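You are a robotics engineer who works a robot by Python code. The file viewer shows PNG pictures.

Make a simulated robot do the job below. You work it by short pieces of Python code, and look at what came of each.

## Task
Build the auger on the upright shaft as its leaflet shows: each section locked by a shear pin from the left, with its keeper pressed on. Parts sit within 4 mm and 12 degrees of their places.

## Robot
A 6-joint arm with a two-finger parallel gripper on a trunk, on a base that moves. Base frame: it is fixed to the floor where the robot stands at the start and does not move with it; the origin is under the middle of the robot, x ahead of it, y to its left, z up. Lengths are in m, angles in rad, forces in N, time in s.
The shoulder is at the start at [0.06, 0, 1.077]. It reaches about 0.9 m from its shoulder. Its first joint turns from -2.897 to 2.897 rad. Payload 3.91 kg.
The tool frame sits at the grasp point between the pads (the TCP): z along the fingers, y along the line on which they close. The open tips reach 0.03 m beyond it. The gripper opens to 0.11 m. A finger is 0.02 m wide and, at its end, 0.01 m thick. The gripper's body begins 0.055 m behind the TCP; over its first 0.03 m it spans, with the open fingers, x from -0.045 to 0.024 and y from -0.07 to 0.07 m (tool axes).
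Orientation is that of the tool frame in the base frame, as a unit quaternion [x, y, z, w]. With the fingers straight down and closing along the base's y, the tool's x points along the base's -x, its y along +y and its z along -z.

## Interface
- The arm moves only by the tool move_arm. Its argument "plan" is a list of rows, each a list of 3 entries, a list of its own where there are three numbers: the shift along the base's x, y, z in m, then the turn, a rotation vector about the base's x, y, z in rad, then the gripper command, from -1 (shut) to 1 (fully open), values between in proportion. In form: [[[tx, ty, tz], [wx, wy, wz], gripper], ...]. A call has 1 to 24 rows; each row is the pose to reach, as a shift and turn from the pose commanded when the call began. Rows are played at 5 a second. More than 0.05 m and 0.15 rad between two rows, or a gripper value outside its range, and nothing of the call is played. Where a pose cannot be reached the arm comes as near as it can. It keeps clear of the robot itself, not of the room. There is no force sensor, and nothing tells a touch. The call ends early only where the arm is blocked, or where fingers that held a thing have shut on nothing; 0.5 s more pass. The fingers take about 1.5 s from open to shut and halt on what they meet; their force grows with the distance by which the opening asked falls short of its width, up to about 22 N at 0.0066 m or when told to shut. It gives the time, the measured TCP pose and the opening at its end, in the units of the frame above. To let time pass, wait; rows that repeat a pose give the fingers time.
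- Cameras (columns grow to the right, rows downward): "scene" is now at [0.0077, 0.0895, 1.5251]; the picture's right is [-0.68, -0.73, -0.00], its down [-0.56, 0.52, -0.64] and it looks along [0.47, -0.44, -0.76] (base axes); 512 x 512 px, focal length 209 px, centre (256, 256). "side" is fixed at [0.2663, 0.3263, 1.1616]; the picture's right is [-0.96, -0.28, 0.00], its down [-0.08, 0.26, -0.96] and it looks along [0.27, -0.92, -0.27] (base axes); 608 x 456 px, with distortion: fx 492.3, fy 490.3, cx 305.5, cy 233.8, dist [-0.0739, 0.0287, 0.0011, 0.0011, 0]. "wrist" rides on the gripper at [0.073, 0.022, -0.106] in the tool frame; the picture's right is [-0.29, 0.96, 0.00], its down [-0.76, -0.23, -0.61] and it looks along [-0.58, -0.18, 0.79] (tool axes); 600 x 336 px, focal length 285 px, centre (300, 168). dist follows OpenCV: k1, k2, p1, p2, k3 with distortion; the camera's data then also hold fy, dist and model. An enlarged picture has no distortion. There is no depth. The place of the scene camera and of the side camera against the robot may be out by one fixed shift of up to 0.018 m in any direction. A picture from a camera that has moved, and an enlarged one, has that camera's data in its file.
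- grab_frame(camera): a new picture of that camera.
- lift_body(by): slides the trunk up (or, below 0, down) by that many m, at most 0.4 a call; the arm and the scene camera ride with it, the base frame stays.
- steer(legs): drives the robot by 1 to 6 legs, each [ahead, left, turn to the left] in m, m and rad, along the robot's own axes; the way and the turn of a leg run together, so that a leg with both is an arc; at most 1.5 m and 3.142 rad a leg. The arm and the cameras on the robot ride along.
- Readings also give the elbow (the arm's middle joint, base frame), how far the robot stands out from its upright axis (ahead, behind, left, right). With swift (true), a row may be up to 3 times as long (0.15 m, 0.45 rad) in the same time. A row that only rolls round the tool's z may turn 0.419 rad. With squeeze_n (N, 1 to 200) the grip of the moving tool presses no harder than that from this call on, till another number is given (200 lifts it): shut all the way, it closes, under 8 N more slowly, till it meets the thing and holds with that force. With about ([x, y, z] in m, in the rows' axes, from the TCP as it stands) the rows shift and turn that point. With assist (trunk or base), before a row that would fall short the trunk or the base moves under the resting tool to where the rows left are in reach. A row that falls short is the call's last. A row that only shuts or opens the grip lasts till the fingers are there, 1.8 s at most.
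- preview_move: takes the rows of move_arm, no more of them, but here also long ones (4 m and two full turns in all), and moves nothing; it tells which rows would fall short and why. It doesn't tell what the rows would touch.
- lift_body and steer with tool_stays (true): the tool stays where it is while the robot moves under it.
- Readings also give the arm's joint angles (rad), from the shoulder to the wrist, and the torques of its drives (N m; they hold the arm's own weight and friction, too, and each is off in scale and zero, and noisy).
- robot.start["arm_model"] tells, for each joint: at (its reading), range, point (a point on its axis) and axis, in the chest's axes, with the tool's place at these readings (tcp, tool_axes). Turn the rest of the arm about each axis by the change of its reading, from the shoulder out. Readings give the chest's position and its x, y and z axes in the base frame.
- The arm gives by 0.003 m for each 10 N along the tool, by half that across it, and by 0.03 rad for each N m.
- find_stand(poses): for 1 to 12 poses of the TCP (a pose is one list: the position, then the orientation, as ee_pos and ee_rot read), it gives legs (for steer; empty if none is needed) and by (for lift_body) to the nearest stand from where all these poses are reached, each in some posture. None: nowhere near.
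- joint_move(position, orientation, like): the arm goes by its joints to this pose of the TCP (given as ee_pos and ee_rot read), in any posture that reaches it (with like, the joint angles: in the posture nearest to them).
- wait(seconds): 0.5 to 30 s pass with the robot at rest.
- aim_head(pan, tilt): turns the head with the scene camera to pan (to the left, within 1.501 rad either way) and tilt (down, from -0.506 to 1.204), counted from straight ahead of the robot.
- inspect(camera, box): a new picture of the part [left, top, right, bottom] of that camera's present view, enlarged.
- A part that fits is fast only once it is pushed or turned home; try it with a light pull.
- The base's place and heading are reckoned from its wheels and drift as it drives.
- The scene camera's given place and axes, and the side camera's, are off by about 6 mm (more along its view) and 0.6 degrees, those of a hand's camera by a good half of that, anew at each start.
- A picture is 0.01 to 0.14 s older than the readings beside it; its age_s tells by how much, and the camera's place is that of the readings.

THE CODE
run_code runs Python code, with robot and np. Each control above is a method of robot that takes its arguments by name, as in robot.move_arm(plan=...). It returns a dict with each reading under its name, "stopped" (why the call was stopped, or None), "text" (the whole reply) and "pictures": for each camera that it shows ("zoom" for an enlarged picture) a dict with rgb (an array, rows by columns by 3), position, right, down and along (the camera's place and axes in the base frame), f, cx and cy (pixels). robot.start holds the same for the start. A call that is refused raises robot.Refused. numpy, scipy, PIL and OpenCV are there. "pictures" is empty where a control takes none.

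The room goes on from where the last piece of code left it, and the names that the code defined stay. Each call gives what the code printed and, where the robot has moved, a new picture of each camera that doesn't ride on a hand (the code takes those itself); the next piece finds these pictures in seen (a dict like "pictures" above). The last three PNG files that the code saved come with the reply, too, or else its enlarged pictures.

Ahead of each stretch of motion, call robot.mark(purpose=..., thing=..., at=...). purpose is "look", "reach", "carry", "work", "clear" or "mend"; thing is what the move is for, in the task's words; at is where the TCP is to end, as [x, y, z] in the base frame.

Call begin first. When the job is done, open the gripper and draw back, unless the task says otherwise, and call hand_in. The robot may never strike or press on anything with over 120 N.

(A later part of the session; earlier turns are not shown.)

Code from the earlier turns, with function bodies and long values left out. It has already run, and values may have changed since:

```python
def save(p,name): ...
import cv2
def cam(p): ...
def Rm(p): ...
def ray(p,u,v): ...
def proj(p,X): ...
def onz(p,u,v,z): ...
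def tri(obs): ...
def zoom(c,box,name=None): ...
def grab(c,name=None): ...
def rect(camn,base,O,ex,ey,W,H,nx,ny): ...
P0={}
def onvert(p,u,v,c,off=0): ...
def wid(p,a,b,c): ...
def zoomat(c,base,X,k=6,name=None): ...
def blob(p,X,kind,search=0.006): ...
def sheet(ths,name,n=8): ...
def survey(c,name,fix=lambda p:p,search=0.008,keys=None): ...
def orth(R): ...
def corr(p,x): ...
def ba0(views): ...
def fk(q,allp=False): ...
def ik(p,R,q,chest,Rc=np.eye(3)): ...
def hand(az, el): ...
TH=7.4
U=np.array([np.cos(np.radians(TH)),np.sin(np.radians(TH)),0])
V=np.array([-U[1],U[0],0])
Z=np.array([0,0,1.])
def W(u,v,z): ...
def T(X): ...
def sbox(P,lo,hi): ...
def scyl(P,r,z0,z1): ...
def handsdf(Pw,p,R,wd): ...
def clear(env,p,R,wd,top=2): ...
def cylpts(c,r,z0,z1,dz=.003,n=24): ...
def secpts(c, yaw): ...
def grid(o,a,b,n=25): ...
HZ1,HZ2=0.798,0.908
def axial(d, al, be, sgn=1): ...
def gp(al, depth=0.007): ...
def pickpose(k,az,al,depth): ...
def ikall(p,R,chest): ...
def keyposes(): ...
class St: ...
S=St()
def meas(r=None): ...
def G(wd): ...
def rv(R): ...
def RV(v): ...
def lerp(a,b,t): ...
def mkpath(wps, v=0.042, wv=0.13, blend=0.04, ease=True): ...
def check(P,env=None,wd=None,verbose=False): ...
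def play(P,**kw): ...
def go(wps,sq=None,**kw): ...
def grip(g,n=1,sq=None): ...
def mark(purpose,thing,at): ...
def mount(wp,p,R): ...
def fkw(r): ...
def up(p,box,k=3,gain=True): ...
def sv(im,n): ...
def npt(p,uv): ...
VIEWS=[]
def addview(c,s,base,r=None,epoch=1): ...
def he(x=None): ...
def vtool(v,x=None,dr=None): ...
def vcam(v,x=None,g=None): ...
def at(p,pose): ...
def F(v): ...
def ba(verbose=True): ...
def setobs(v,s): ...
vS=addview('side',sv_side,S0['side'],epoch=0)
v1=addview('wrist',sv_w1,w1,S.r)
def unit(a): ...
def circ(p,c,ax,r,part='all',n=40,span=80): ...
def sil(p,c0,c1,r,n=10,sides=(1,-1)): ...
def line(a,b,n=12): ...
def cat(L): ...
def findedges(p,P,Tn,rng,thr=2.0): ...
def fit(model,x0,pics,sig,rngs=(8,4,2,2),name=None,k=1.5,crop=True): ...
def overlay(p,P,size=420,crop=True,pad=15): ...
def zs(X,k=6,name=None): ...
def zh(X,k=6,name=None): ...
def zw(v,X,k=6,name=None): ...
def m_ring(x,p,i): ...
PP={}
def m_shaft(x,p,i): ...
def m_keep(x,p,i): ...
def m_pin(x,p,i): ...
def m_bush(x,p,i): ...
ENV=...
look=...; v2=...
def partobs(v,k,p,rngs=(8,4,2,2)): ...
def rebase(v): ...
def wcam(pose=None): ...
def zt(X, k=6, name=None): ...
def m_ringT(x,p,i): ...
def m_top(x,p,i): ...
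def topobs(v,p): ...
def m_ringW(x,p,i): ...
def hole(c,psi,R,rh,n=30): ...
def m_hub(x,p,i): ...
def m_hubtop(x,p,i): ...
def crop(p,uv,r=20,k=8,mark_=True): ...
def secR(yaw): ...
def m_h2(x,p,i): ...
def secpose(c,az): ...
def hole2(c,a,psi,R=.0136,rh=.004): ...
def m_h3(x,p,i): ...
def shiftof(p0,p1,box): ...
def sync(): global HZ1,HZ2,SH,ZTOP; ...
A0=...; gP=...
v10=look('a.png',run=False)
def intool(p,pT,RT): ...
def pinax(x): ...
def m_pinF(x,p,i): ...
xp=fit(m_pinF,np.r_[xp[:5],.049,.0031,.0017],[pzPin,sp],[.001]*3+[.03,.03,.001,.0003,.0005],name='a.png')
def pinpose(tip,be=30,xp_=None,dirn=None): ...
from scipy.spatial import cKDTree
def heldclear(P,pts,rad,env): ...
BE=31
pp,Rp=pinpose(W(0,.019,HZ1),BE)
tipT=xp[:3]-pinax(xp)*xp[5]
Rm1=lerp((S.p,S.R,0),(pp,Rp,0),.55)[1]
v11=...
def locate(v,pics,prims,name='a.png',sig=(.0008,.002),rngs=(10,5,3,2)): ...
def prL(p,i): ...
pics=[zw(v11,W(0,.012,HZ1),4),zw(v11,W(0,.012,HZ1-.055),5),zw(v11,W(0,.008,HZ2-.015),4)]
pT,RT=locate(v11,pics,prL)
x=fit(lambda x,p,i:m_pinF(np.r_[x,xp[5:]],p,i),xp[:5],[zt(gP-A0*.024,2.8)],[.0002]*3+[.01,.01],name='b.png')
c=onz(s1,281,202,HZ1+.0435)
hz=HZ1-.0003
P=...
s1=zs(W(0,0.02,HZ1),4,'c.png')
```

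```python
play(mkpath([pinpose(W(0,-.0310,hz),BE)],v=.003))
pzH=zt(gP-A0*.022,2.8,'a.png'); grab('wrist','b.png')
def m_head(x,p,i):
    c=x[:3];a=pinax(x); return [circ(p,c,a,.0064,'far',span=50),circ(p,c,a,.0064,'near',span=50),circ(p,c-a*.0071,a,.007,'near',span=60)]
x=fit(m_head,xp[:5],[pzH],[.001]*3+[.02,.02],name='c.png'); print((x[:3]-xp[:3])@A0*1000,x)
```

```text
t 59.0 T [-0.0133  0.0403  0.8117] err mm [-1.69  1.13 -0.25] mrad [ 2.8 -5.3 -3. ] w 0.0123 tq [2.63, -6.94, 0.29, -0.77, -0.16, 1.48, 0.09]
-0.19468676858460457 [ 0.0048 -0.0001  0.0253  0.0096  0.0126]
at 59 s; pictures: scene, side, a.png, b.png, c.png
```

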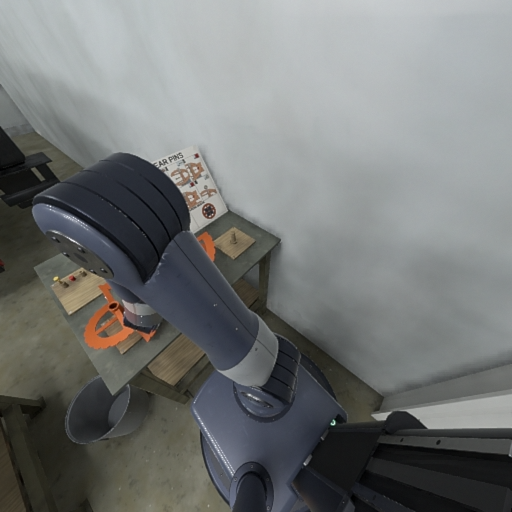

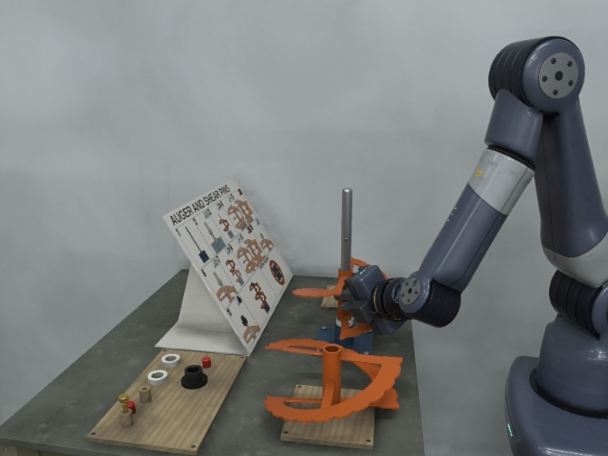

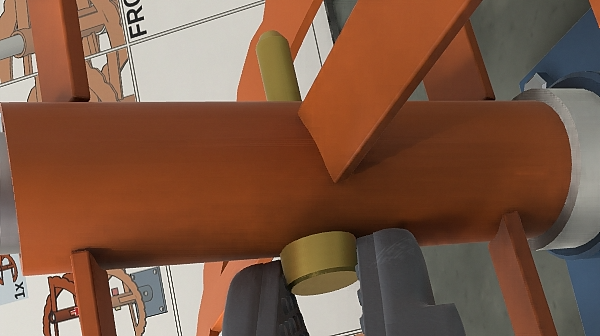

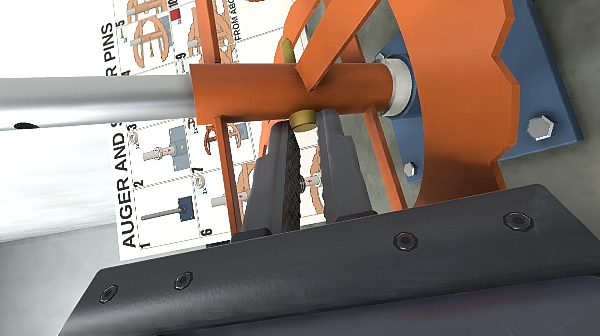

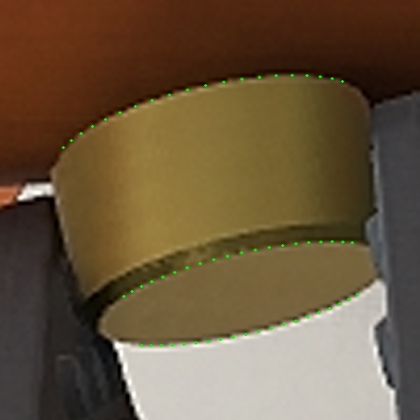

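```python
play(mkpath([pinpose(W(0,-.0258,hz),BE)],v=.003,ease=False))
pzP=zt(gP-A0*.022,2.8,'a.png'); print(shiftof(pzH,pzP,[290,110,380,200]),shiftof(pzH,pzP,[275,225,360,300]))
```

```text
t 59.8 T [-0.0121  0.0441  0.8103] err mm [-0.33 -0.13 -1.65] mrad [-0.  -3.1 -8.8] w 0.0123 tq [0.47, -7.38, 0.51, -1.04, -0.42, 0.68, 0.16]
(array([ -4, -16]), 0.7831215858459473) (array([0, 0]), 0.8516041040420532)
at 60 s; pictures: scene, side, a.png
```

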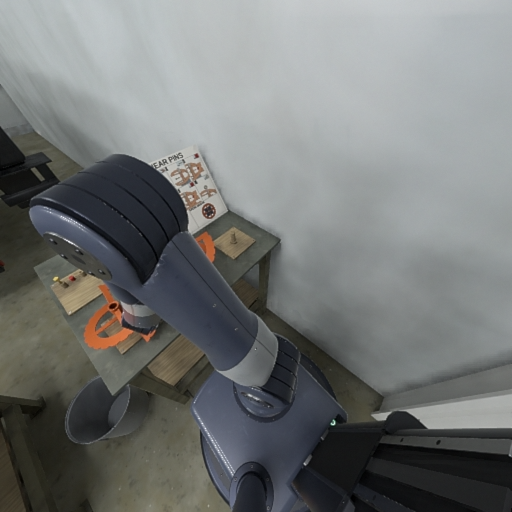

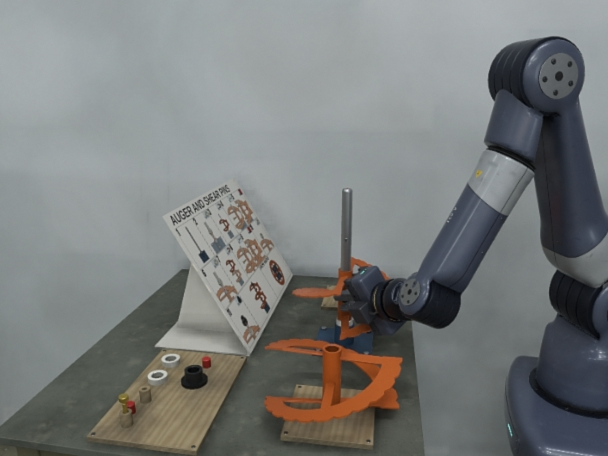

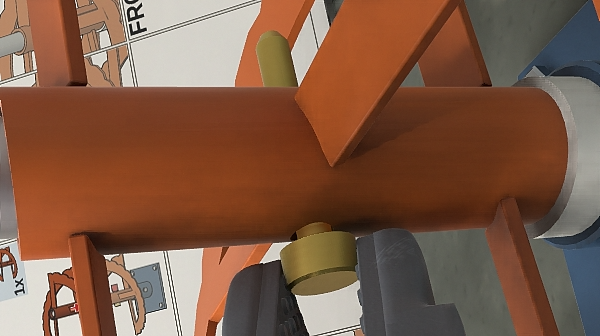

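```python
P=mkpath([pinpose(W(0,-.018,hz),BE)],v=.004,ease=False)
sp_=(S.p,S.R); S.p,S.R=P[-1][:2]
P+=mkpath([pinpose(W(0,-.035,hz+.0003),BE)],v=.003,ease=False); S.p,S.R=sp_
play(P)
pzH2=zt(gP-A0*.022,2.8,'a.png'); print(shiftof(pzH,pzH2,[290,110,380,200]),shiftof(pzH,pzH2,[275,225,360,300]),shiftof(pzH,pzH2,[250,22,300,70]))
```

```text
t 61.6 T [-0.013   0.0408  0.8131] err mm [-1.9   5.6   0.85] mrad [ 9.8 -0.3  0.8] w 0.0123 tq [4.51, -8.42, 0.76, -0.79, -0.33, 2.9, 0.08]
(array([3, 0]), 0.8549808859825134) (array([0, 0]), 0.9811160564422607) (array([-1, -1]), 0.9543244242668152)
at 62 s; pictures: scene, side, a.png
```

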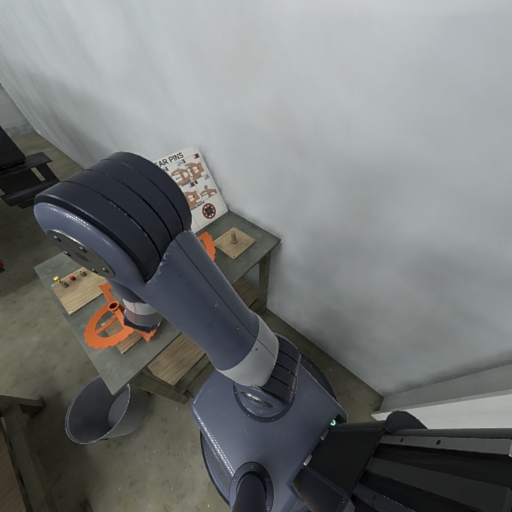

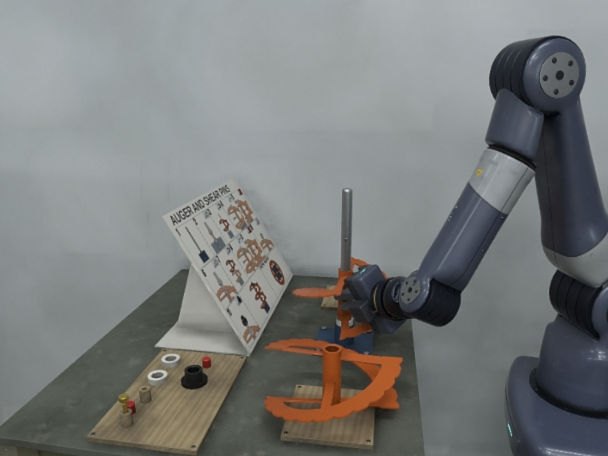

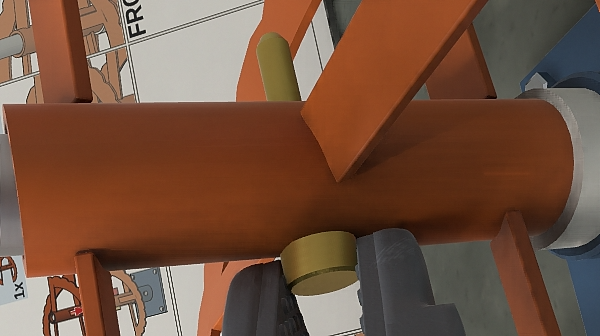

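```python
def quickview():
    b=grab('wrist'); v=addview('wrist',{},b,S.r); VIEWS.pop(); return v
def prL2(p,i):
    c=W(0,0,hz)
    if i==0: return [sil(p,c-Z*.033,c-Z*.015,.0136,10),sil(p,c+Z*.022,c+Z*.036,.0136,10),circ(p,c-Z*.05,Z,.0136,(-70,70))]
    if i==1: return [hole(W(0,0,HZ2-.0003),np.radians(TH+90),.0095,.0035),sil(p,c+Z*.055,c+Z*.1,.0095,20),circ(p,c+Z*.05,Z,.0136,(-60,60))]
v=quickview(); pT,RT=locate(v,[zw(v,W(0,0,HZ1-.005),2.6),zw(v,W(0,0,HZ2-.025),2.6)],prL2)
print('tip',T(pT+RT@tipT)*1000,'head',T(pT+RT@xp[:3])*1000)
for sg in (1,-1): print('finger corner r',np.hypot(*T(pT+RT@[.01,sg*.007,.03])[:2])*1000)
zt(gP-A0*.007,8,'b.png')
```

```text
corr [-0.3   1.31 -0.55  0.65  1.63 -1.89] sd [0.07 0.04 0.02 0.23 0.46 1.82] rms 0.84
tip [ -0.0414 -28.7941 804.4668] head [  0.0383  20.0254 804.9175]
finger corner r 13.277068823147367
finger corner r 13.394512990925815
at 62 s; pictures: a.png, b.png
```

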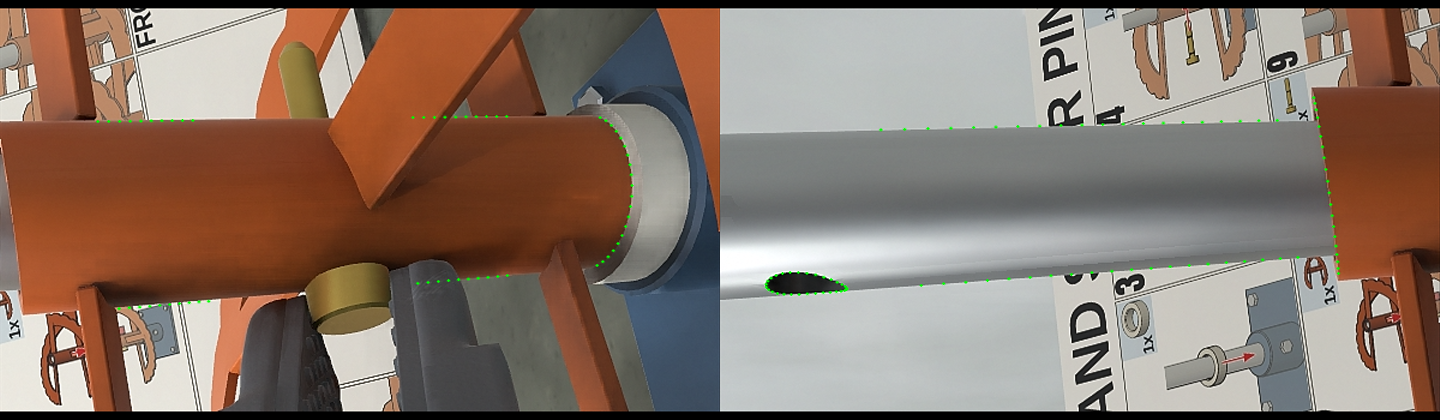

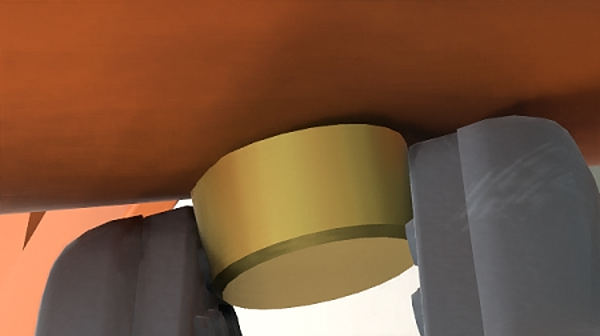

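```python
play(mkpath([pinpose(W(0.0005,-.040,hz+.0003),BE)],v=.003,ease=False))
pzH3=zt(gP-A0*.022,2.8,'b.png'); print(shiftof(pzH,pzH3,[290,110,380,200]),shiftof(pzH,pzH3,[275,225,360,300]),shiftof(pzH,pzH3,[250,22,300,70]))
play(mkpath([pinpose(W(0,-.0262,hz+.0003),BE)],v=.004,ease=False))
pzP=zt(gP-A0*.022,2.8,'a.png'); print(shiftof(pzH,pzP,[290,110,380,200]),shiftof(pzH,pzP,[275,225,360,300]))
```

```text
t 62.2 T [-0.0132  0.0406  0.8132] err mm [-3.24 10.29  0.95] mrad [14.9 -0.2  7.3] w 0.0123 tq [8.09, -8.87, 0.68, -0.41, 0.25, 5.18, 0.09]
(array([4, 2]), 0.804537296295166) (array([0, 0]), 0.9784973859786987) (array([-2, -7]), 0.9211326837539673)
t 63.5 T [-0.0116  0.0443  0.8134] err mm [0.12 0.47 1.15] mrad [ 2.3 -3.4 -7.5] w 0.0123 tq [0.31, -8.07, 0.66, -1.34, -0.61, 1.06, 0.07]
(array([ -1, -16]), 0.8352528214454651) (array([0, 0]), 0.8402326107025146)
at 63 s; pictures: scene, side, b.png, a.png
```

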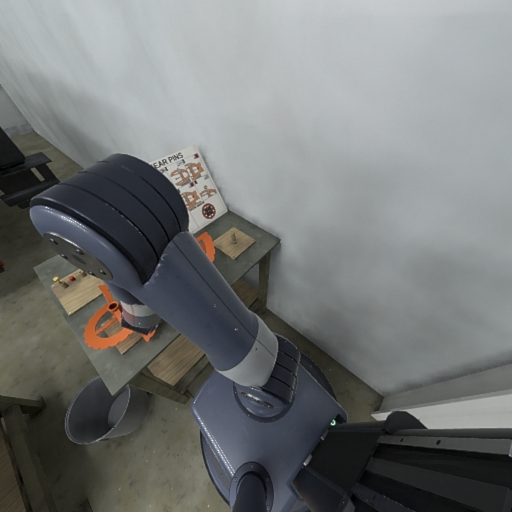

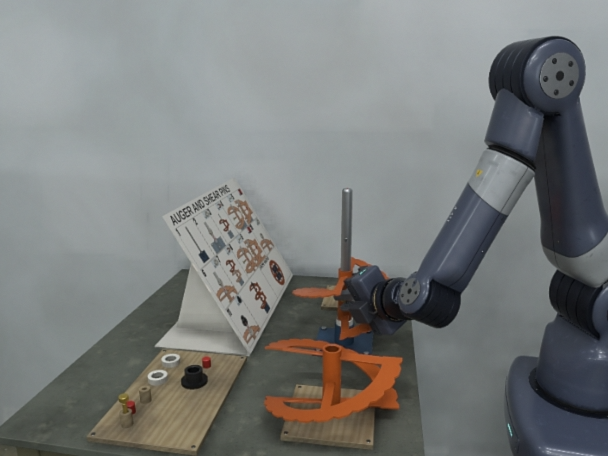

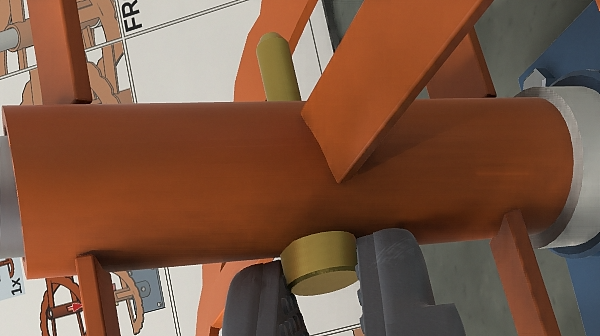

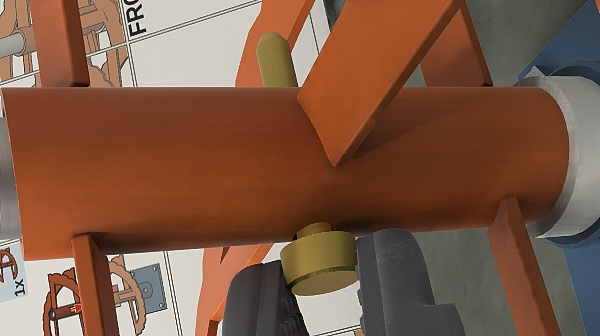

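```python
mark('mend','shear pin',pinpose(W(0,-.027,hz),BE)[0])
pa_,Ra_=pinpose(W(0,-.0240,hz+.0002),BE)
play([(S.p,S.R,G(.019)),(pa_,Ra_,G(.019)),(pa_,Ra_,-1)])
pzG=zt(gP-A0*.022,2.8,'a.png')
x=fit(m_head,np.r_[xp[:3]-A0*.002,0,0],[pzG],[.001]*3+[.02,.02],rngs=(12,6,3,2),name='c.png'); print((x[:3]-xp[:3])@A0*1000,x)
print(shiftof(pzH,pzG,[290,110,380,200]),shiftof(pzH,pzG,[275,225,360,300]))
```

```text
t 64.6 T [-0.0119  0.0475  0.8134] err mm [-0.3   1.49  1.25] mrad [ 3.4 -1.4 -5.9] w 0.0124 tq [0.5, -7.93, 0.9, -1.49, -0.72, 1.01, 0.08]
-1.4825756540188926 [ 0.0058 -0.0009  0.0261 -0.0558 -0.0468]
(array([ -2, -34]), 0.7751728296279907) (array([-167,  -57]), 0.6988386511802673)
at 65 s; pictures: scene, side, a.png, c.png
```

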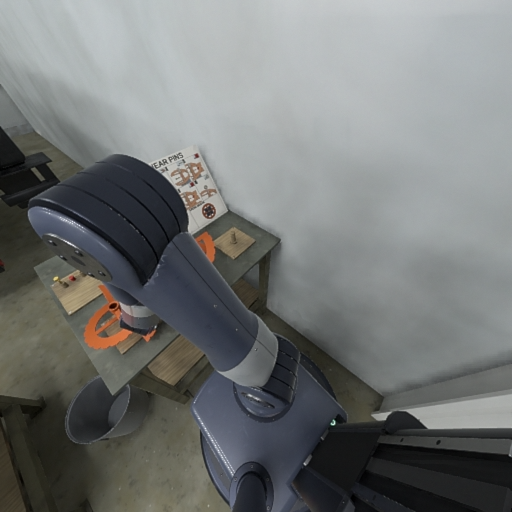

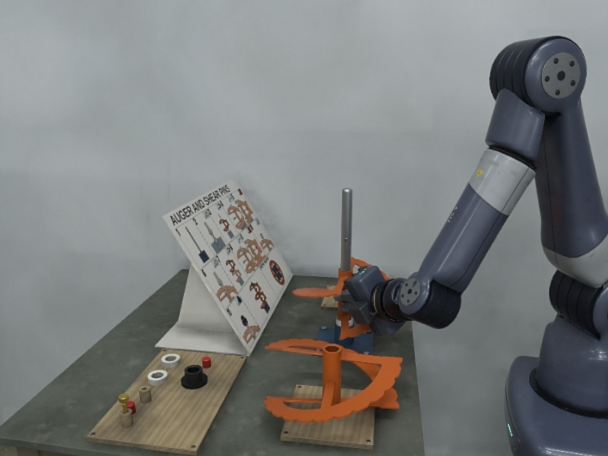

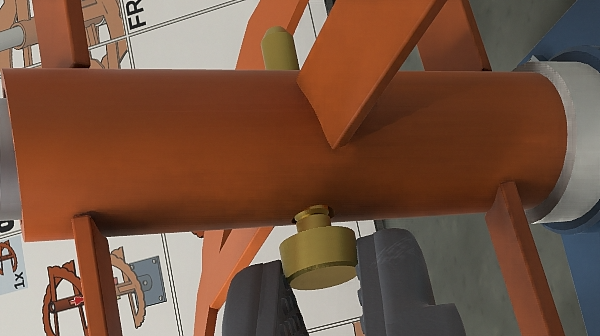

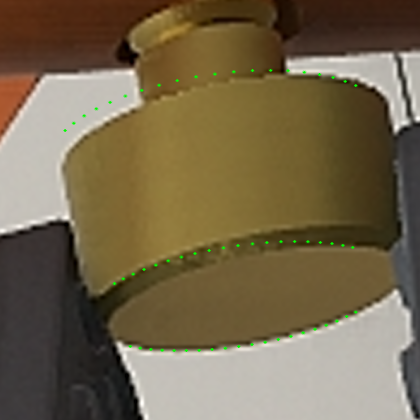

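```python
mark('work','shear pin',pinpose(W(0,-.028,hz),BE)[0])
play(mkpath([pinpose(W(0.0003,-.037,hz-.0003),BE)],v=.003,ease=False))
pzH4=zt(gP-A0*.022,2.8,'a.png'); zt(gP-A0*.007,8,'b.png')
def shiftg(p0,p1,box,rng=30):
    a=p0['rgb'].astype(np.float32); b=p1['rgb'].astype(np.float32)
    gm=lambda im: np.sqrt((cv2.Sobel(im,-1,1,0)**2+cv2.Sobel(im,-1,0,1)**2).sum(2))**.5
    a,b=[cv2.GaussianBlur(gm(i),(0,0),1) for i in (a,b)]
    x0,y0=max(box[0]-rng,0),max(box[1]-rng,0)
    m=cv2.matchTemplate(b[y0:box[3]+rng,x0:box[2]+rng],a[box[1]:box[3],box[0]:box[2]],cv2.TM_CCOEFF_NORMED); m=cv2.resize(m,None,fx=5,fy=5,interpolation=cv2.INTER_CUBIC); _,mx,_,l=cv2.minMaxLoc(m)
    return ((np.array(l)-2)/5+[x0,y0]-box[:2]).round(1),round(mx,2)
for n,q in dict(H2=pzH2,H3=pzH3,G=pzG,H4=pzH4).items(): print(n,'hub',shiftg(pzH,q,[315,150,360,195],40),'head',shiftg(pzH,q,[295,262,350,300]),'tip',shiftg(pzH,q,[252,25,295,55]))
```

```text
t 65.9 T [-0.0122  0.0404  0.8121] err mm [-1.65  7.24  0.45] mrad [9.2 0.3 5.6] w 0.0124 tq [6.42, -7.98, 0.58, -0.07, 0.3, 3.58, 0.04]
H2 hub (array([3.2, 0.2]), 0.98) head (array([-0.4,  0.2]), 0.98) tip (array([-1.4,  0.2]), 0.85)
H3 hub (array([3.6, 1.4]), 0.98) head (array([-0.4,  0.2]), 0.97) tip (array([-4.6, -3. ]), 0.57)
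G hub (array([ -2.2, -34.2]), 0.96) head (array([-0.6, -5.4]), 0.92) tip (array([ -5.6, -14.6]), 0.52)
H4 hub (array([ 3.6, -0.4]), 0.97) head (array([-0.4, -0.6]), 0.98) tip (array([-3.2, -4.6]), 0.53)
at 66 s; pictures: scene, side, a.png, b.png
```

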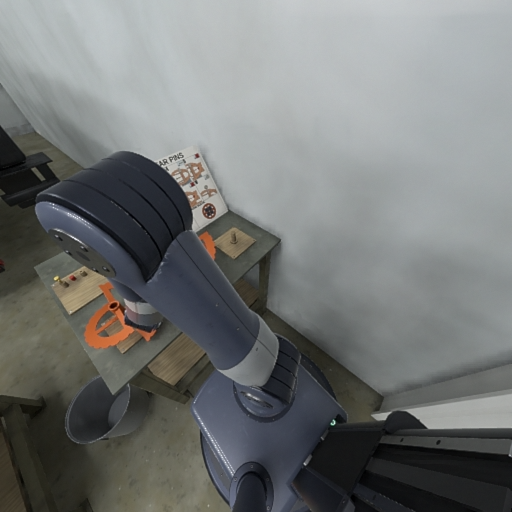

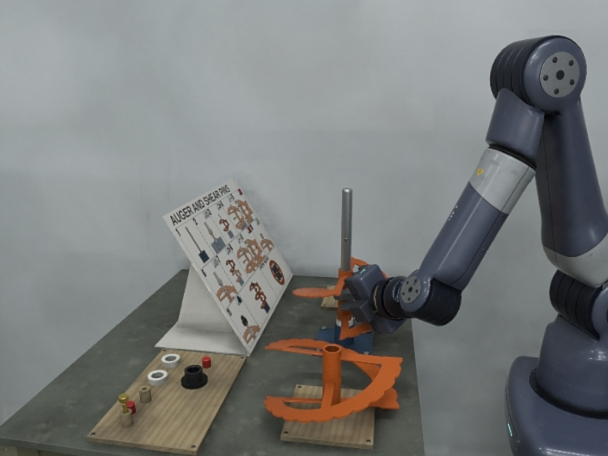

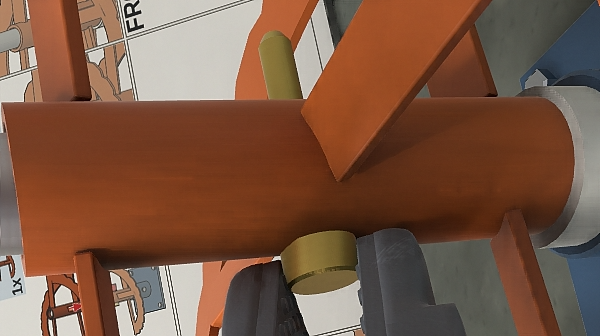

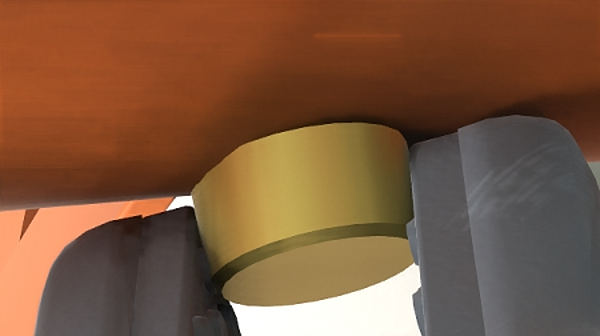

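```python
play(mkpath([pinpose(W(0,-.0275,hz-.0003),BE)],v=.004,ease=False))
pzP=zt(gP-A0*.022,2.8,'a.png'); q=pzP
print('hub',shiftg(pzH,q,[315,150,360,195],40),'head',shiftg(pzH,q,[295,262,350,300]))
```

```text
t 67.0 T [-0.0126  0.0429  0.8115] err mm [-0.85  0.26 -0.15] mrad [-0.  -3.1 -8.8] w 0.0123 tq [0.63, -7.31, 0.59, -1.5, -0.64, 0.73, 0.15]
hub (array([ 0.4, -5.4]), 0.99) head (array([ 0. , -0.6]), 0.98)
at 67 s; pictures: scene, side, a.png
```

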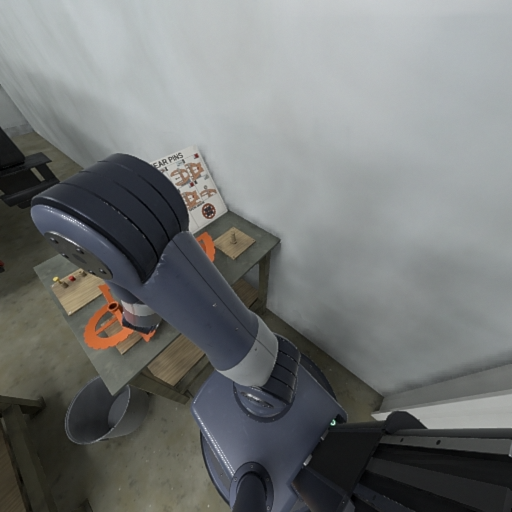

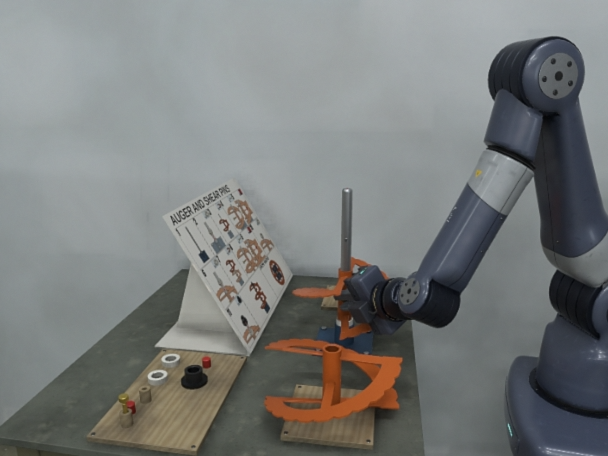

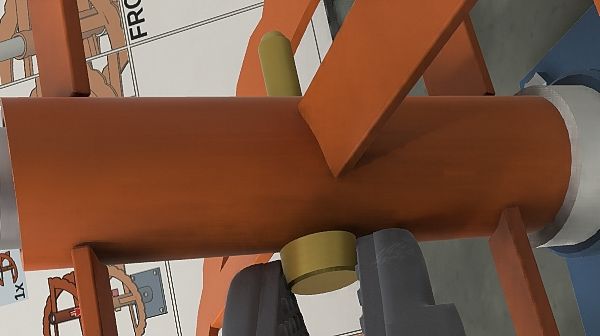

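```python
ph,Rh_=pinpose(W(0,-.0293,hz-.0003),BE)
play([(ph,Rh_,-1)])
ENV['pinL']=np.r_[line(W(0,.02,HZ1),W(0,-.028,HZ1),30)[0]]
AK=22;DK=.010
for az in (-40,-50,-60,-70): print(az,clear({k:v for k,v in ENV.items() if k!='keep1'},*pickpose('keep1',az,AK,DK),.027,4))
for al,be in [(20,0),(22,-5),(22,-10),(25,-10),(15,-10)]:
    R=axial(V,al,be); print(al,be,[clear(ENV,W(0,vv,HZ1)-R@gp(al,DK),R,.0135,4) for vv in (-.032,-.05)])
pg,Rg=pickpose('keep1',-50,AK,DK)
g0=S.g;S.g=G(.022)
Rm1=lerp((ph,Rh_,0),(pg,Rg,0),.5)[1]
P=mkpath([(ph+.022*V-.012*Rh_[:,2],None,None,.015),(ph+.03*V-.03*U+.05*Z,None,None,.03),(ph+.05*V-.02*U+.125*Z,None,G(.028)),(W(.10,.14,.94),Rm1),(pg+[-.005,.01,.09],Rg),(pg+[0,0,.02],Rg,None,.025)],blend=.03)
S.g=g0
ok=check(P,ENV,verbose=True)
```

```text
t 67.3 T [-0.0123  0.0426  0.8115] err mm [-0.78  1.84 -0.15] mrad [-0.  -3.1 -8.8] w 0.0123 tq [0.76, -7.42, 1.01, -1.02, -0.51, 0.72, 0.17]
-40 [(10.2, 'bush', 'fing'), (13.2, 'bush', 'tip'), (19.3, 'table', 'tip'), (25.9, 'ring3', 'tip')]
-50 [(13.5, 'bush', 'fing'), (15.9, 'bush', 'tip'), (19.1, 'table', 'tip'), (25.2, 'ring3', 'tip')]
-60 [(17.4, 'bush', 'fing'), (19.2, 'table', 'tip'), (19.3, 'bush', 'tip'), (25.5, 'ring3', 'tip')]
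-70 [(19.1, 'table', 'tip'), (20.5, 'bush', 'fing'), (22.5, 'bush', 'tip'), (27.3, 'ring3', 'tip')]
20 0 [[(6.3, 'sec1', 'body'), (6.7, 'pinL', 'tip'), (7.5, 'sec1', 'fing'), (9.0, 'hub1', 'tip')], [(9.3, 'sec1', 'fing'), (13.1, 'pegB', 'wrist'), (14.6, 'pinL', 'tip'), (17.8, 'sec1', 'tip')]]
22 -5 [[(6.7, 'pinL', 'tip'), (7.1, 'sec1', 'body'), (8.5, 'hub1', 'tip'), (8.6, 'sec1', 'fing')], [(10.5, 'sec1', 'fing'), (13.8, 'pegB', 'wrist'), (14.5, 'pinL', 'tip'), (18.4, 'sec1', 'tip')]]
22 -10 [[(6.7, 'pinL', 'tip'), (8.2, 'sec1', 'body'), (8.4, 'hub1', 'tip'), (10.3, 'sec1', 'fing')], [(10.4, 'pegB', 'wrist'), (11.6, 'sec1', 'fing'), (14.5, 'pinL', 'tip'), (17.5, 'pegB', 'hous')]]
25 -10 [[(6.7, 'pinL', 'tip'), (7.9, 'sec1', 'body'), (8.4, 'hub1', 'tip'), (10.0, 'sec1', 'fing')], [(11.4, 'sec1', 'fing'), (14.3, 'pinL', 'tip'), (16.4, 'pegB', 'wrist'), (19.1, 'sec1', 'tip')]]
15 -10 [[(1.0, 'pegB', 'wrist'), (6.7, 'pinL', 'tip'), (8.2, 'sec1', 'body'), (8.5, 'hub1', 'tip')], [(-1.6, 'pegB', 'wrist'), (12.1, 'sec1', 'fing'), (14.0, 'pegB', 'hous'), (14.8, 'pinL', 'tip')]]
0 [-0.0135  0.0479  0.8127] [-0.4857  0.5261  2.1228 -1.6921  1.0872  0.6378] 0.0 (5.6, 'sec1', 'fing', 0)
1 [-0.0174  0.0625  0.8156] [-0.5374  0.5192  2.1161 -1.6386  1.1106  0.6199] 0.0 (5.9, 'sec1', 'fing', 1)
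2 [-0.028  0.071  0.834] [-0.5796  0.4489  2.1288 -1.5741  1.13    0.5551] 0.0 (1.8, 'sec1', 'tip', 2)
3 [-0.0383  0.0727  0.8641] [-0.6017  0.3373  2.1363 -1.5081  1.1459  0.4409] 0.0 (12.0, 'sec1', 'tip', 3)
4 [-0.0363  0.0817  0.9027] [-0.6263  0.2397  2.0812 -1.4248  1.1785  0.2774] 0.0 (29.9, 'sec1', 'tip', 4)
5 [-0.0224  0.0932  0.9322] [-0.6372  0.2217  1.9669 -1.3325  1.2289  0.2008] 0.0 (48.9, 'sec1', 'tip', 5)
6 [-0.0062  0.1003  0.9372] [-0.6282  0.2682  1.868  -1.2653  1.2627  0.2431] 0.0 (52.8, 'sec1', 'tip', 6)
7 [0.0095 0.1061 0.9377] [-0.6152  0.3187  1.7768 -1.2039  1.29    0.2982] 0.0 (55.9, 'sec1', 'tip', 7)
8 [0.0251 0.112  0.9381] [-0.601   0.3673  1.6843 -1.1421  1.317   0.3513] 0.0 (58.3, 'sec1', 'tip', 8)
9 [0.0407 0.1178 0.9385] [-0.5858  0.4142  1.5907 -1.0802  1.344   0.4035] 0.0 (61.4, 'sec1', 'tip', 9)
10 [0.0563 0.1236 0.9389] [-0.5699  0.4601  1.496  -1.0184  1.3713  0.4556] 0.0 (66.7, 'sec1', 'tip', 10)
11 [0.0719 0.1295 0.9393] [-0.5535  0.5052  1.4006 -0.9568  1.3989  0.5086] 0.0 (75.0, 'sec1', 'tip', 11)
12 [0.0874 0.1348 0.9381] [-0.5357  0.5505  1.3087 -0.8964  1.4229  0.5662] 0.0 (84.3, 'sec1', 'tip', 12)
13 [0.1026 0.1388 0.9335] [-0.5157  0.5963  1.2254 -0.8374  1.4384  0.6316] 0.0 (92.8, 'sec1', 'tip', 13)
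14 [0.1175 0.1415 0.925 ] [-0.4935  0.6422  1.153  -0.7794  1.443   0.7047] 0.0 (97.1, 'sec1', 'tip', 14)
15 [0.1321 0.143  0.9131] [-0.4696  0.6875  1.0915 -0.7221  1.4364  0.7837] 0.0 (93.6, 'sec1', 'tip', 15)
16 [0.1467 0.1443 0.9008] [-0.4459  0.7312  1.0333 -0.6646  1.4257  0.8632] 0.0 (92.1, 'sec1', 'tip', 16)
17 [0.1613 0.1457 0.8886] [-0.4227  0.7732  0.9781 -0.6072  1.4111  0.943 ] 0.0 (94.9, 'sec1', 'tip', 17)
18 [0.1759 0.147  0.8764] [-0.4002  0.8136  0.9263 -0.5501  1.3922  1.0233] 0.0 (88.0, 'leaf', 'tip', 18)
19 [0.1905 0.1484 0.8641] [-0.3783  0.8525  0.8784 -0.4937  1.3686  1.1042] 0.0 (75.3, 'leaf', 'tip', 19)
20 [0.2051 0.1497 0.8515] [-0.3572  0.8903  0.8351 -0.4385  1.3391  1.186 ] 0.0 (64.8, 'leaf', 'tip', 20)
21 [0.2198 0.1495 0.8298] [-0.3351  0.9343  0.8104 -0.388   1.284   1.2725] 0.0 (54.4, 'leaf', 'tip', 21)
22 [0.225  0.1464 0.8034] [-0.3238  0.9672  0.8284 -0.3794  1.224   1.3086] 0.0 (43.5, 'bush', 'tip', 22)
23 [0.2263 0.1427 0.7789] [-0.3174  0.9952  0.8521 -0.3863  1.1736  1.3232] 0.0 (25.9, 'keep1', 'tip', 23)
24 [0.2269 0.1409 0.7666] [-0.3142  1.0106  0.8616 -0.39    1.1495  1.3303] 0.0 (14.3, 'keep1', 'tip', 24)
rows 25 ikerr 0.0 max dq [0.05 0.11 0.11 0.09 0.06 0.16] margin [2.23 1.05 0.52 1.16 0.56 1.67] end [-0.31  1.01  0.86 -0.39  1.15  1.33] [(1.8, 'sec1', 'tip', 2), (5.6, 'sec1', 'fing', 0), (5.9, 'sec1', 'fing', 1)]
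at 67 s; pictures: scene, side
```

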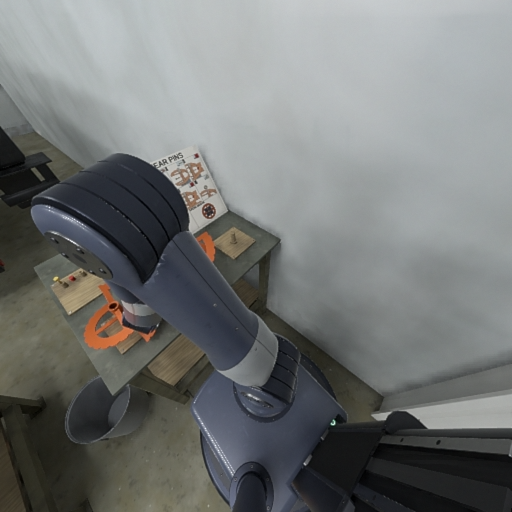

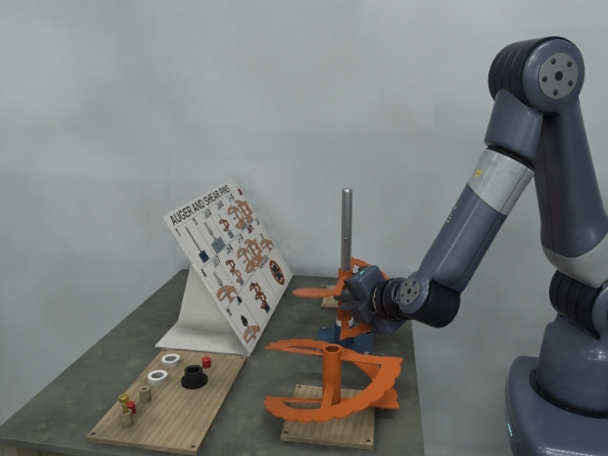

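```python
q=zt(gP-A0*.022,2.8,'a.png')
print('hub',shiftg(pzH,q,[315,150,360,195],40),'head',shiftg(pzH,q,[295,262,350,300]))
r=robot.grab_frame(camera='wrist'); print(r['text'],r.keys())
g0=S.g;S.g=G(.021)
P=mkpath([(ph+.012*V-.02*Rh_[:,2],None,None,.015),(ph+.035*V-.036*U+.035*Z,None,None,.03),(ph+.05*V-.025*U+.125*Z,None,G(.028)),(W(.10,.14,.93),Rm1),(pg+[-.005,.01,.09],Rg),(pg+[0,0,.02],Rg,None,.025)],blend=.03,wv=.14)
S.g=g0
ok=check(P,ENV)
```

```text
hub (array([ 0.6, -6.8]), 0.99) head (array([ 0.2, -0.6]), 0.98)
taken dict_keys(['stopped', 'text', 'taken', 'pictures'])
rows 24 ikerr 0.0 max dq [0.06 0.11 0.12 0.09 0.06 0.17] margin [2.22 1.05 0.5  1.16 0.58 1.67] end [-0.31  1.01  0.86 -0.39  1.15  1.33] [(5.7, 'hub1', 'tip', 0), (6.7, 'sec1', 'fing', 1), (7.6, 'sec1', 'tip', 2)]
at 67 s; pictures: a.png
```

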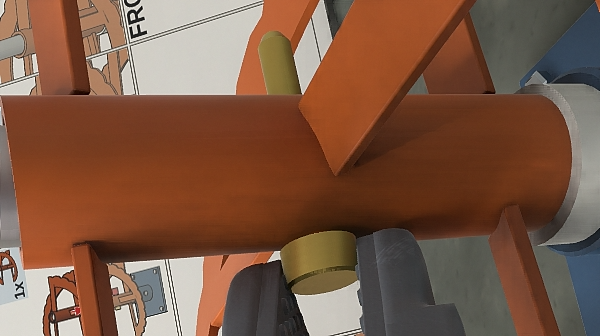

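```python
ph2,_=pinpose(W(0,-.0298,hz-.0003),BE)
play([(ph2,Rh_,-1)]*2)
q=zt(gP-A0*.022,2.8); s_=shiftg(pzH,q,[315,150,360,195],40); print('hub',s_)
mark('clear','shear pin',P[5][0])
play([(ph2,Rh_,G(.021))]+P[:6]); mark('reach','keeper',pg); play(P[6:])
v12=look('a.png',run=False)
ims=[]
for k in ['keep1','ring3']:
    x=partobs(v12,k,zw(v12,P0[k]-[0,0,.007],4),rngs=(14,6,3,2)); print(k,(x-P0[k])*1000,fit.rms); ims+=fit.ims
s1=zs(W(0,0,HZ1),6); h=zh(W(0,0,HZ1),12,'c.png')
sheet(ims+[overlay(s1,cat([circ(s1,W(0,.0206,hz),V,.0064)])[0],pad=50)],'b.png',3)
```

```text
t 67.8 T [-0.0121  0.0407  0.8112] err mm [-0.34  0.44 -0.45] mrad [-0.  -3.1 -8.8] w 0.0123 tq [0.89, -7.7, 0.54, -0.73, -0.48, 0.71, 0.17]
hub (array([ 2.4, -1.8]), 0.97)
t 69.9 T [-0.027   0.0942  0.9314] err mm [-1.52 -0.33 -1.02] mrad [ 4.8  4.6 -3.4] w 0.0278 tq [1.03, -5.08, 0.58, -2.51, -1.0, 0.67, 0.1]
t 74.5 T [0.2261 0.1419 0.7662] err mm [-0.96  0.86 -0.43] mrad [1.5 1.9 4.5] w 0.0278 tq [0.93, -16.71, 0.5, -4.03, -0.43, -0.07, 0.1]
seen ['nailT_FR', 'nailT_BR', 'nailB_BL'] true-cmd [0.2  0.55 0.51] [0.3 1.1 4.2]
keep1 [ 0.5276 -0.5784 -0.7779] 0.5550421961282106
ring3 [ 0.2373  0.1519 -0.0455] 0.4643615515136844
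at 75 s; pictures: scene, side, a.png, c.png, b.png
```

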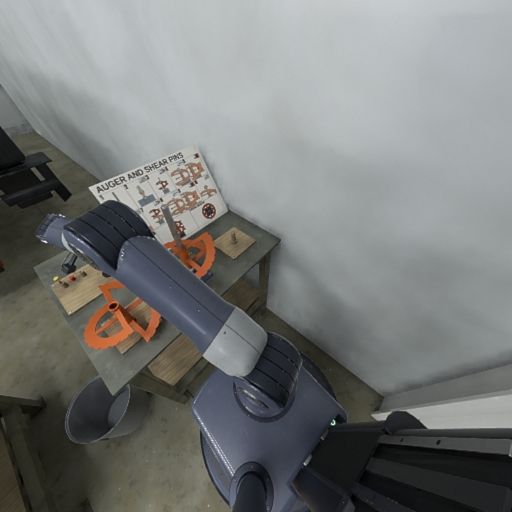

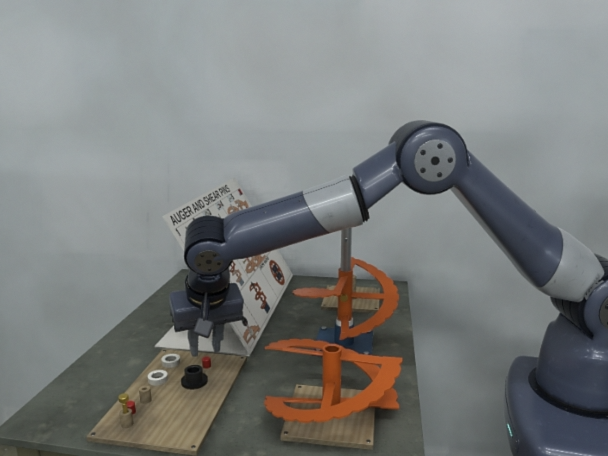

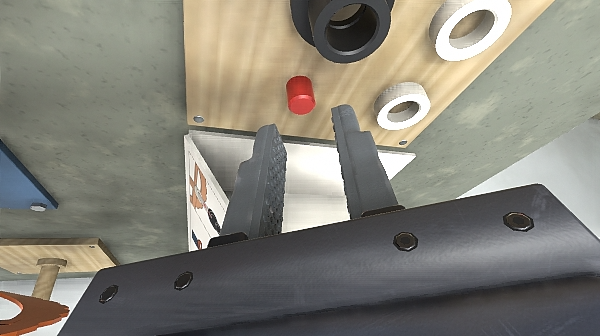

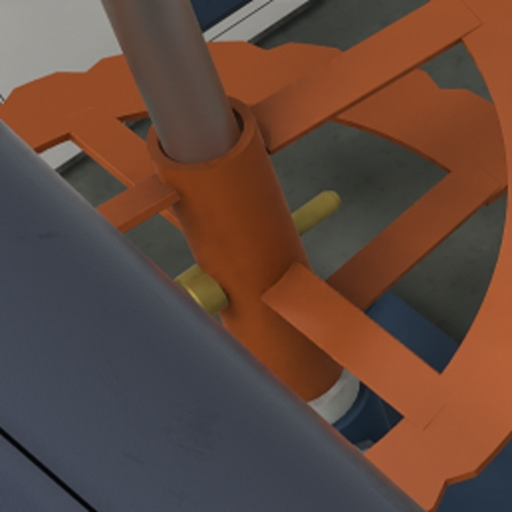

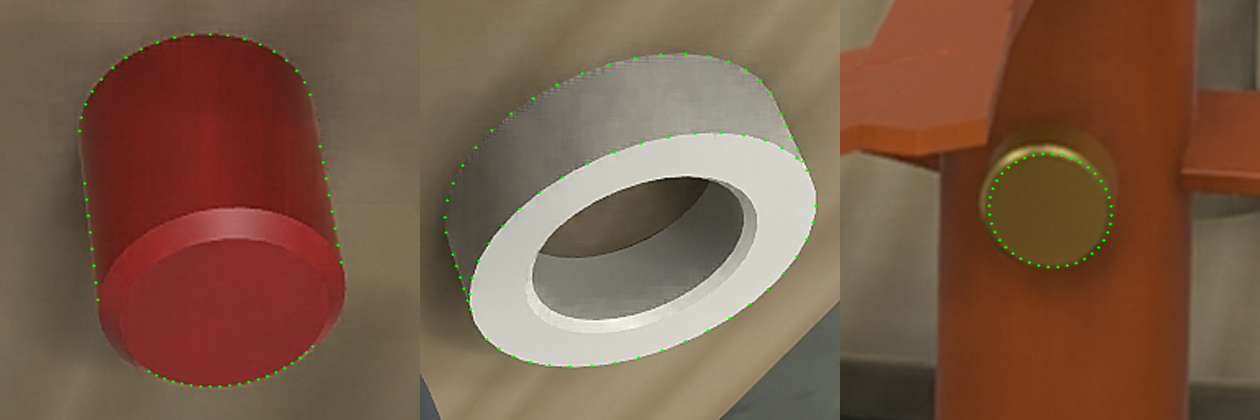

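```python
def m_keepF(c,a,p,prm,mode='w'):
    r,r1,h1,H=prm
    return [circ(p,c,a,r1,'far',span=60),circ(p,c,a,r1,'near',span=60),circ(p,c-a*h1,a,r,'near',span=60),circ(p,c-a*H,a,r,'near'),sil(p,c-a*.003,c-a*.015,r,10)]
pk=[zw(v12,P0['keep1']-[0,0,.007],6),zs(P0['keep1']),F(v1)(PP['keep1'][1])]
x=fit(lambda x,p,i:m_keepF(x[3*i:3*i+3],Z,p,x[9:]),np.r_[P0['keep1'],P0['keep1'],P0['keep1'],.0075,.0063,.0012,.016],pk,[.0007]*9+[.001]*4,name='a.png'); print(x[:9].reshape(3,3)-P0['keep1'],x[9:]*1000); KP=x[9:].copy()
for i,v in enumerate([v12,vS,v1]): v['obs']['keep1']=(npt(pk[i],proj(pk[i],x[3*i:3*i+3])[0]),pk[i]['f'])
v2['obs'].pop('keep1')
partobs(v12,'ring2',zw(v12,P0['ring2']-[0,0,.005],3.5))
ba(False);sync(); p,R=vtool(v12); print((p-S.p)*1000,rv(R@S.R.T)*1000); rebase(v12)
pg,Rg=pickpose('keep1',-50,AK,DK); gK=gp(AK,DK); AKv=Rg.T@Z
play(mkpath([(pg,Rg,G(.025))],v=.010)); 
if play([(pg,Rg,-1)]):
    def kax(x): return RV(np.cross([0,1,0],AKv)*x[3]+np.array([0,1,0])*x[4])@AKv
    def m_keepT(x,p,i):
        o=m_keepF(x[:3],kax(x),p,KP); c=x[:3];a=kax(x)
        return o[:4]+[sil(p,c-a*.011,c-a*.0155,KP[0],8)]
    pz=zt(gK-AKv*.008,6); x=fit(m_keepT,np.r_[gK,0,0],[pz],[.001]*3+[.02]*2);print(x,gK)
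    mark('carry','keeper',W(0,-.032,HZ1)-axial(V,AK,-6)@gK)
    go([(pg+[0,0,.05],Rg)],v=.025)
    v13=look('b.png',run=False)
    partobs(v13,'ring3',zw(v13,P0['ring3']-[0,0,.005],4),rngs=(14,6,3,2)); ba(False); sync(); pT,RT=vtool(v13)
    pzK=zt(gK-AKv*.008,6,'b.png'); sp=intool(zs(pT+RT@gK),pT,RT)
    xk=fit(m_keepT,np.r_[gK,0,0],[pzK,sp],[.001]*3+[.02]*2,name='c.png');print(xk,gK,fit.sd)
    print(fit(m_keepT,xk,[pzK],[.001]*3+[.02]*2))
```

```text
[[ 0.      0.0004  0.0006]
 [ 0.0002 -0.0003 -0.    ]
 [-0.0002  0.      0.0005]] [ 7.4264  6.2757  1.3125 16.0424]
cost 20.9 {'he': array([ 1.04, -3.55,  4.74,  3.18,  0.47, -2.21]), 'sm': array([ 6.44, -8.11, -7.46, -1.27,  0.06, -2.57]), 'dr': array([ 1.45, -4.71, -0.69]), 'ff': array([4.3 , 0.84])} fing 0.9
10 wrist 6 [-0.1 -0.1 -0.1  0.5 -0.6 -0.9] []
[0.0625 0.4385 0.422 ] [0.8557 0.5131 3.2975]
t 75.7 T [0.226  0.1416 0.7458] err mm [-1.06  0.75 -0.99] mrad [-2.6  2.5 -7.9] w 0.0252 tq [0.95, -16.39, 0.91, -3.88, -0.55, -0.23, 0.09]
t 76.6 T [0.2262 0.1415 0.7456] err mm [-0.86  0.65 -1.19] mrad [ 1.9 -1.7 -6.7] w 0.0138 tq [0.64, -16.94, 0.68, -3.79, -0.48, -0.17, 0.15]
[ 0.0019 -0.      0.0212  0.0059  0.0014] [0.002  0.     0.0225]
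t 77.8 T [0.2243 0.1409 0.7949] err mm [-2.66 -0.15 -1.89] mrad [ 1.9  3.  -6.6] w 0.0138 tq [0.48, -16.99, 0.17, -3.92, -0.61, -0.25, 0.21]
seen ['nailT_FR', 'nailT_BR', 'nailB_BL', 'nailB_FR'] true-cmd [-0.66 -0.7  -1.4 ] [ 1.9  1.2 -6.3]
cost 22.0 {'he': array([ 1.06, -3.55,  4.69,  3.12,  0.51, -2.28]), 'sm': array([ 6.46, -8.08, -7.46, -1.36,  0.05, -2.55]), 'dr': array([ 1.43, -4.68, -0.76]), 'ff': array([4.32, 0.85])} fing 0.8
11 wrist 5 [ 0.1 -0.1  0.7  0.  -0.3  0.9] []
[ 0.0017 -0.      0.0215  0.0076  0.0033] [0.002  0.     0.0225] [0.     0.     0.0001 0.001  0.001 ]
[0.0019 0.     0.0211 0.0086 0.0021]
at 78 s; pictures: scene, side, a.png, b.png, c.png
```

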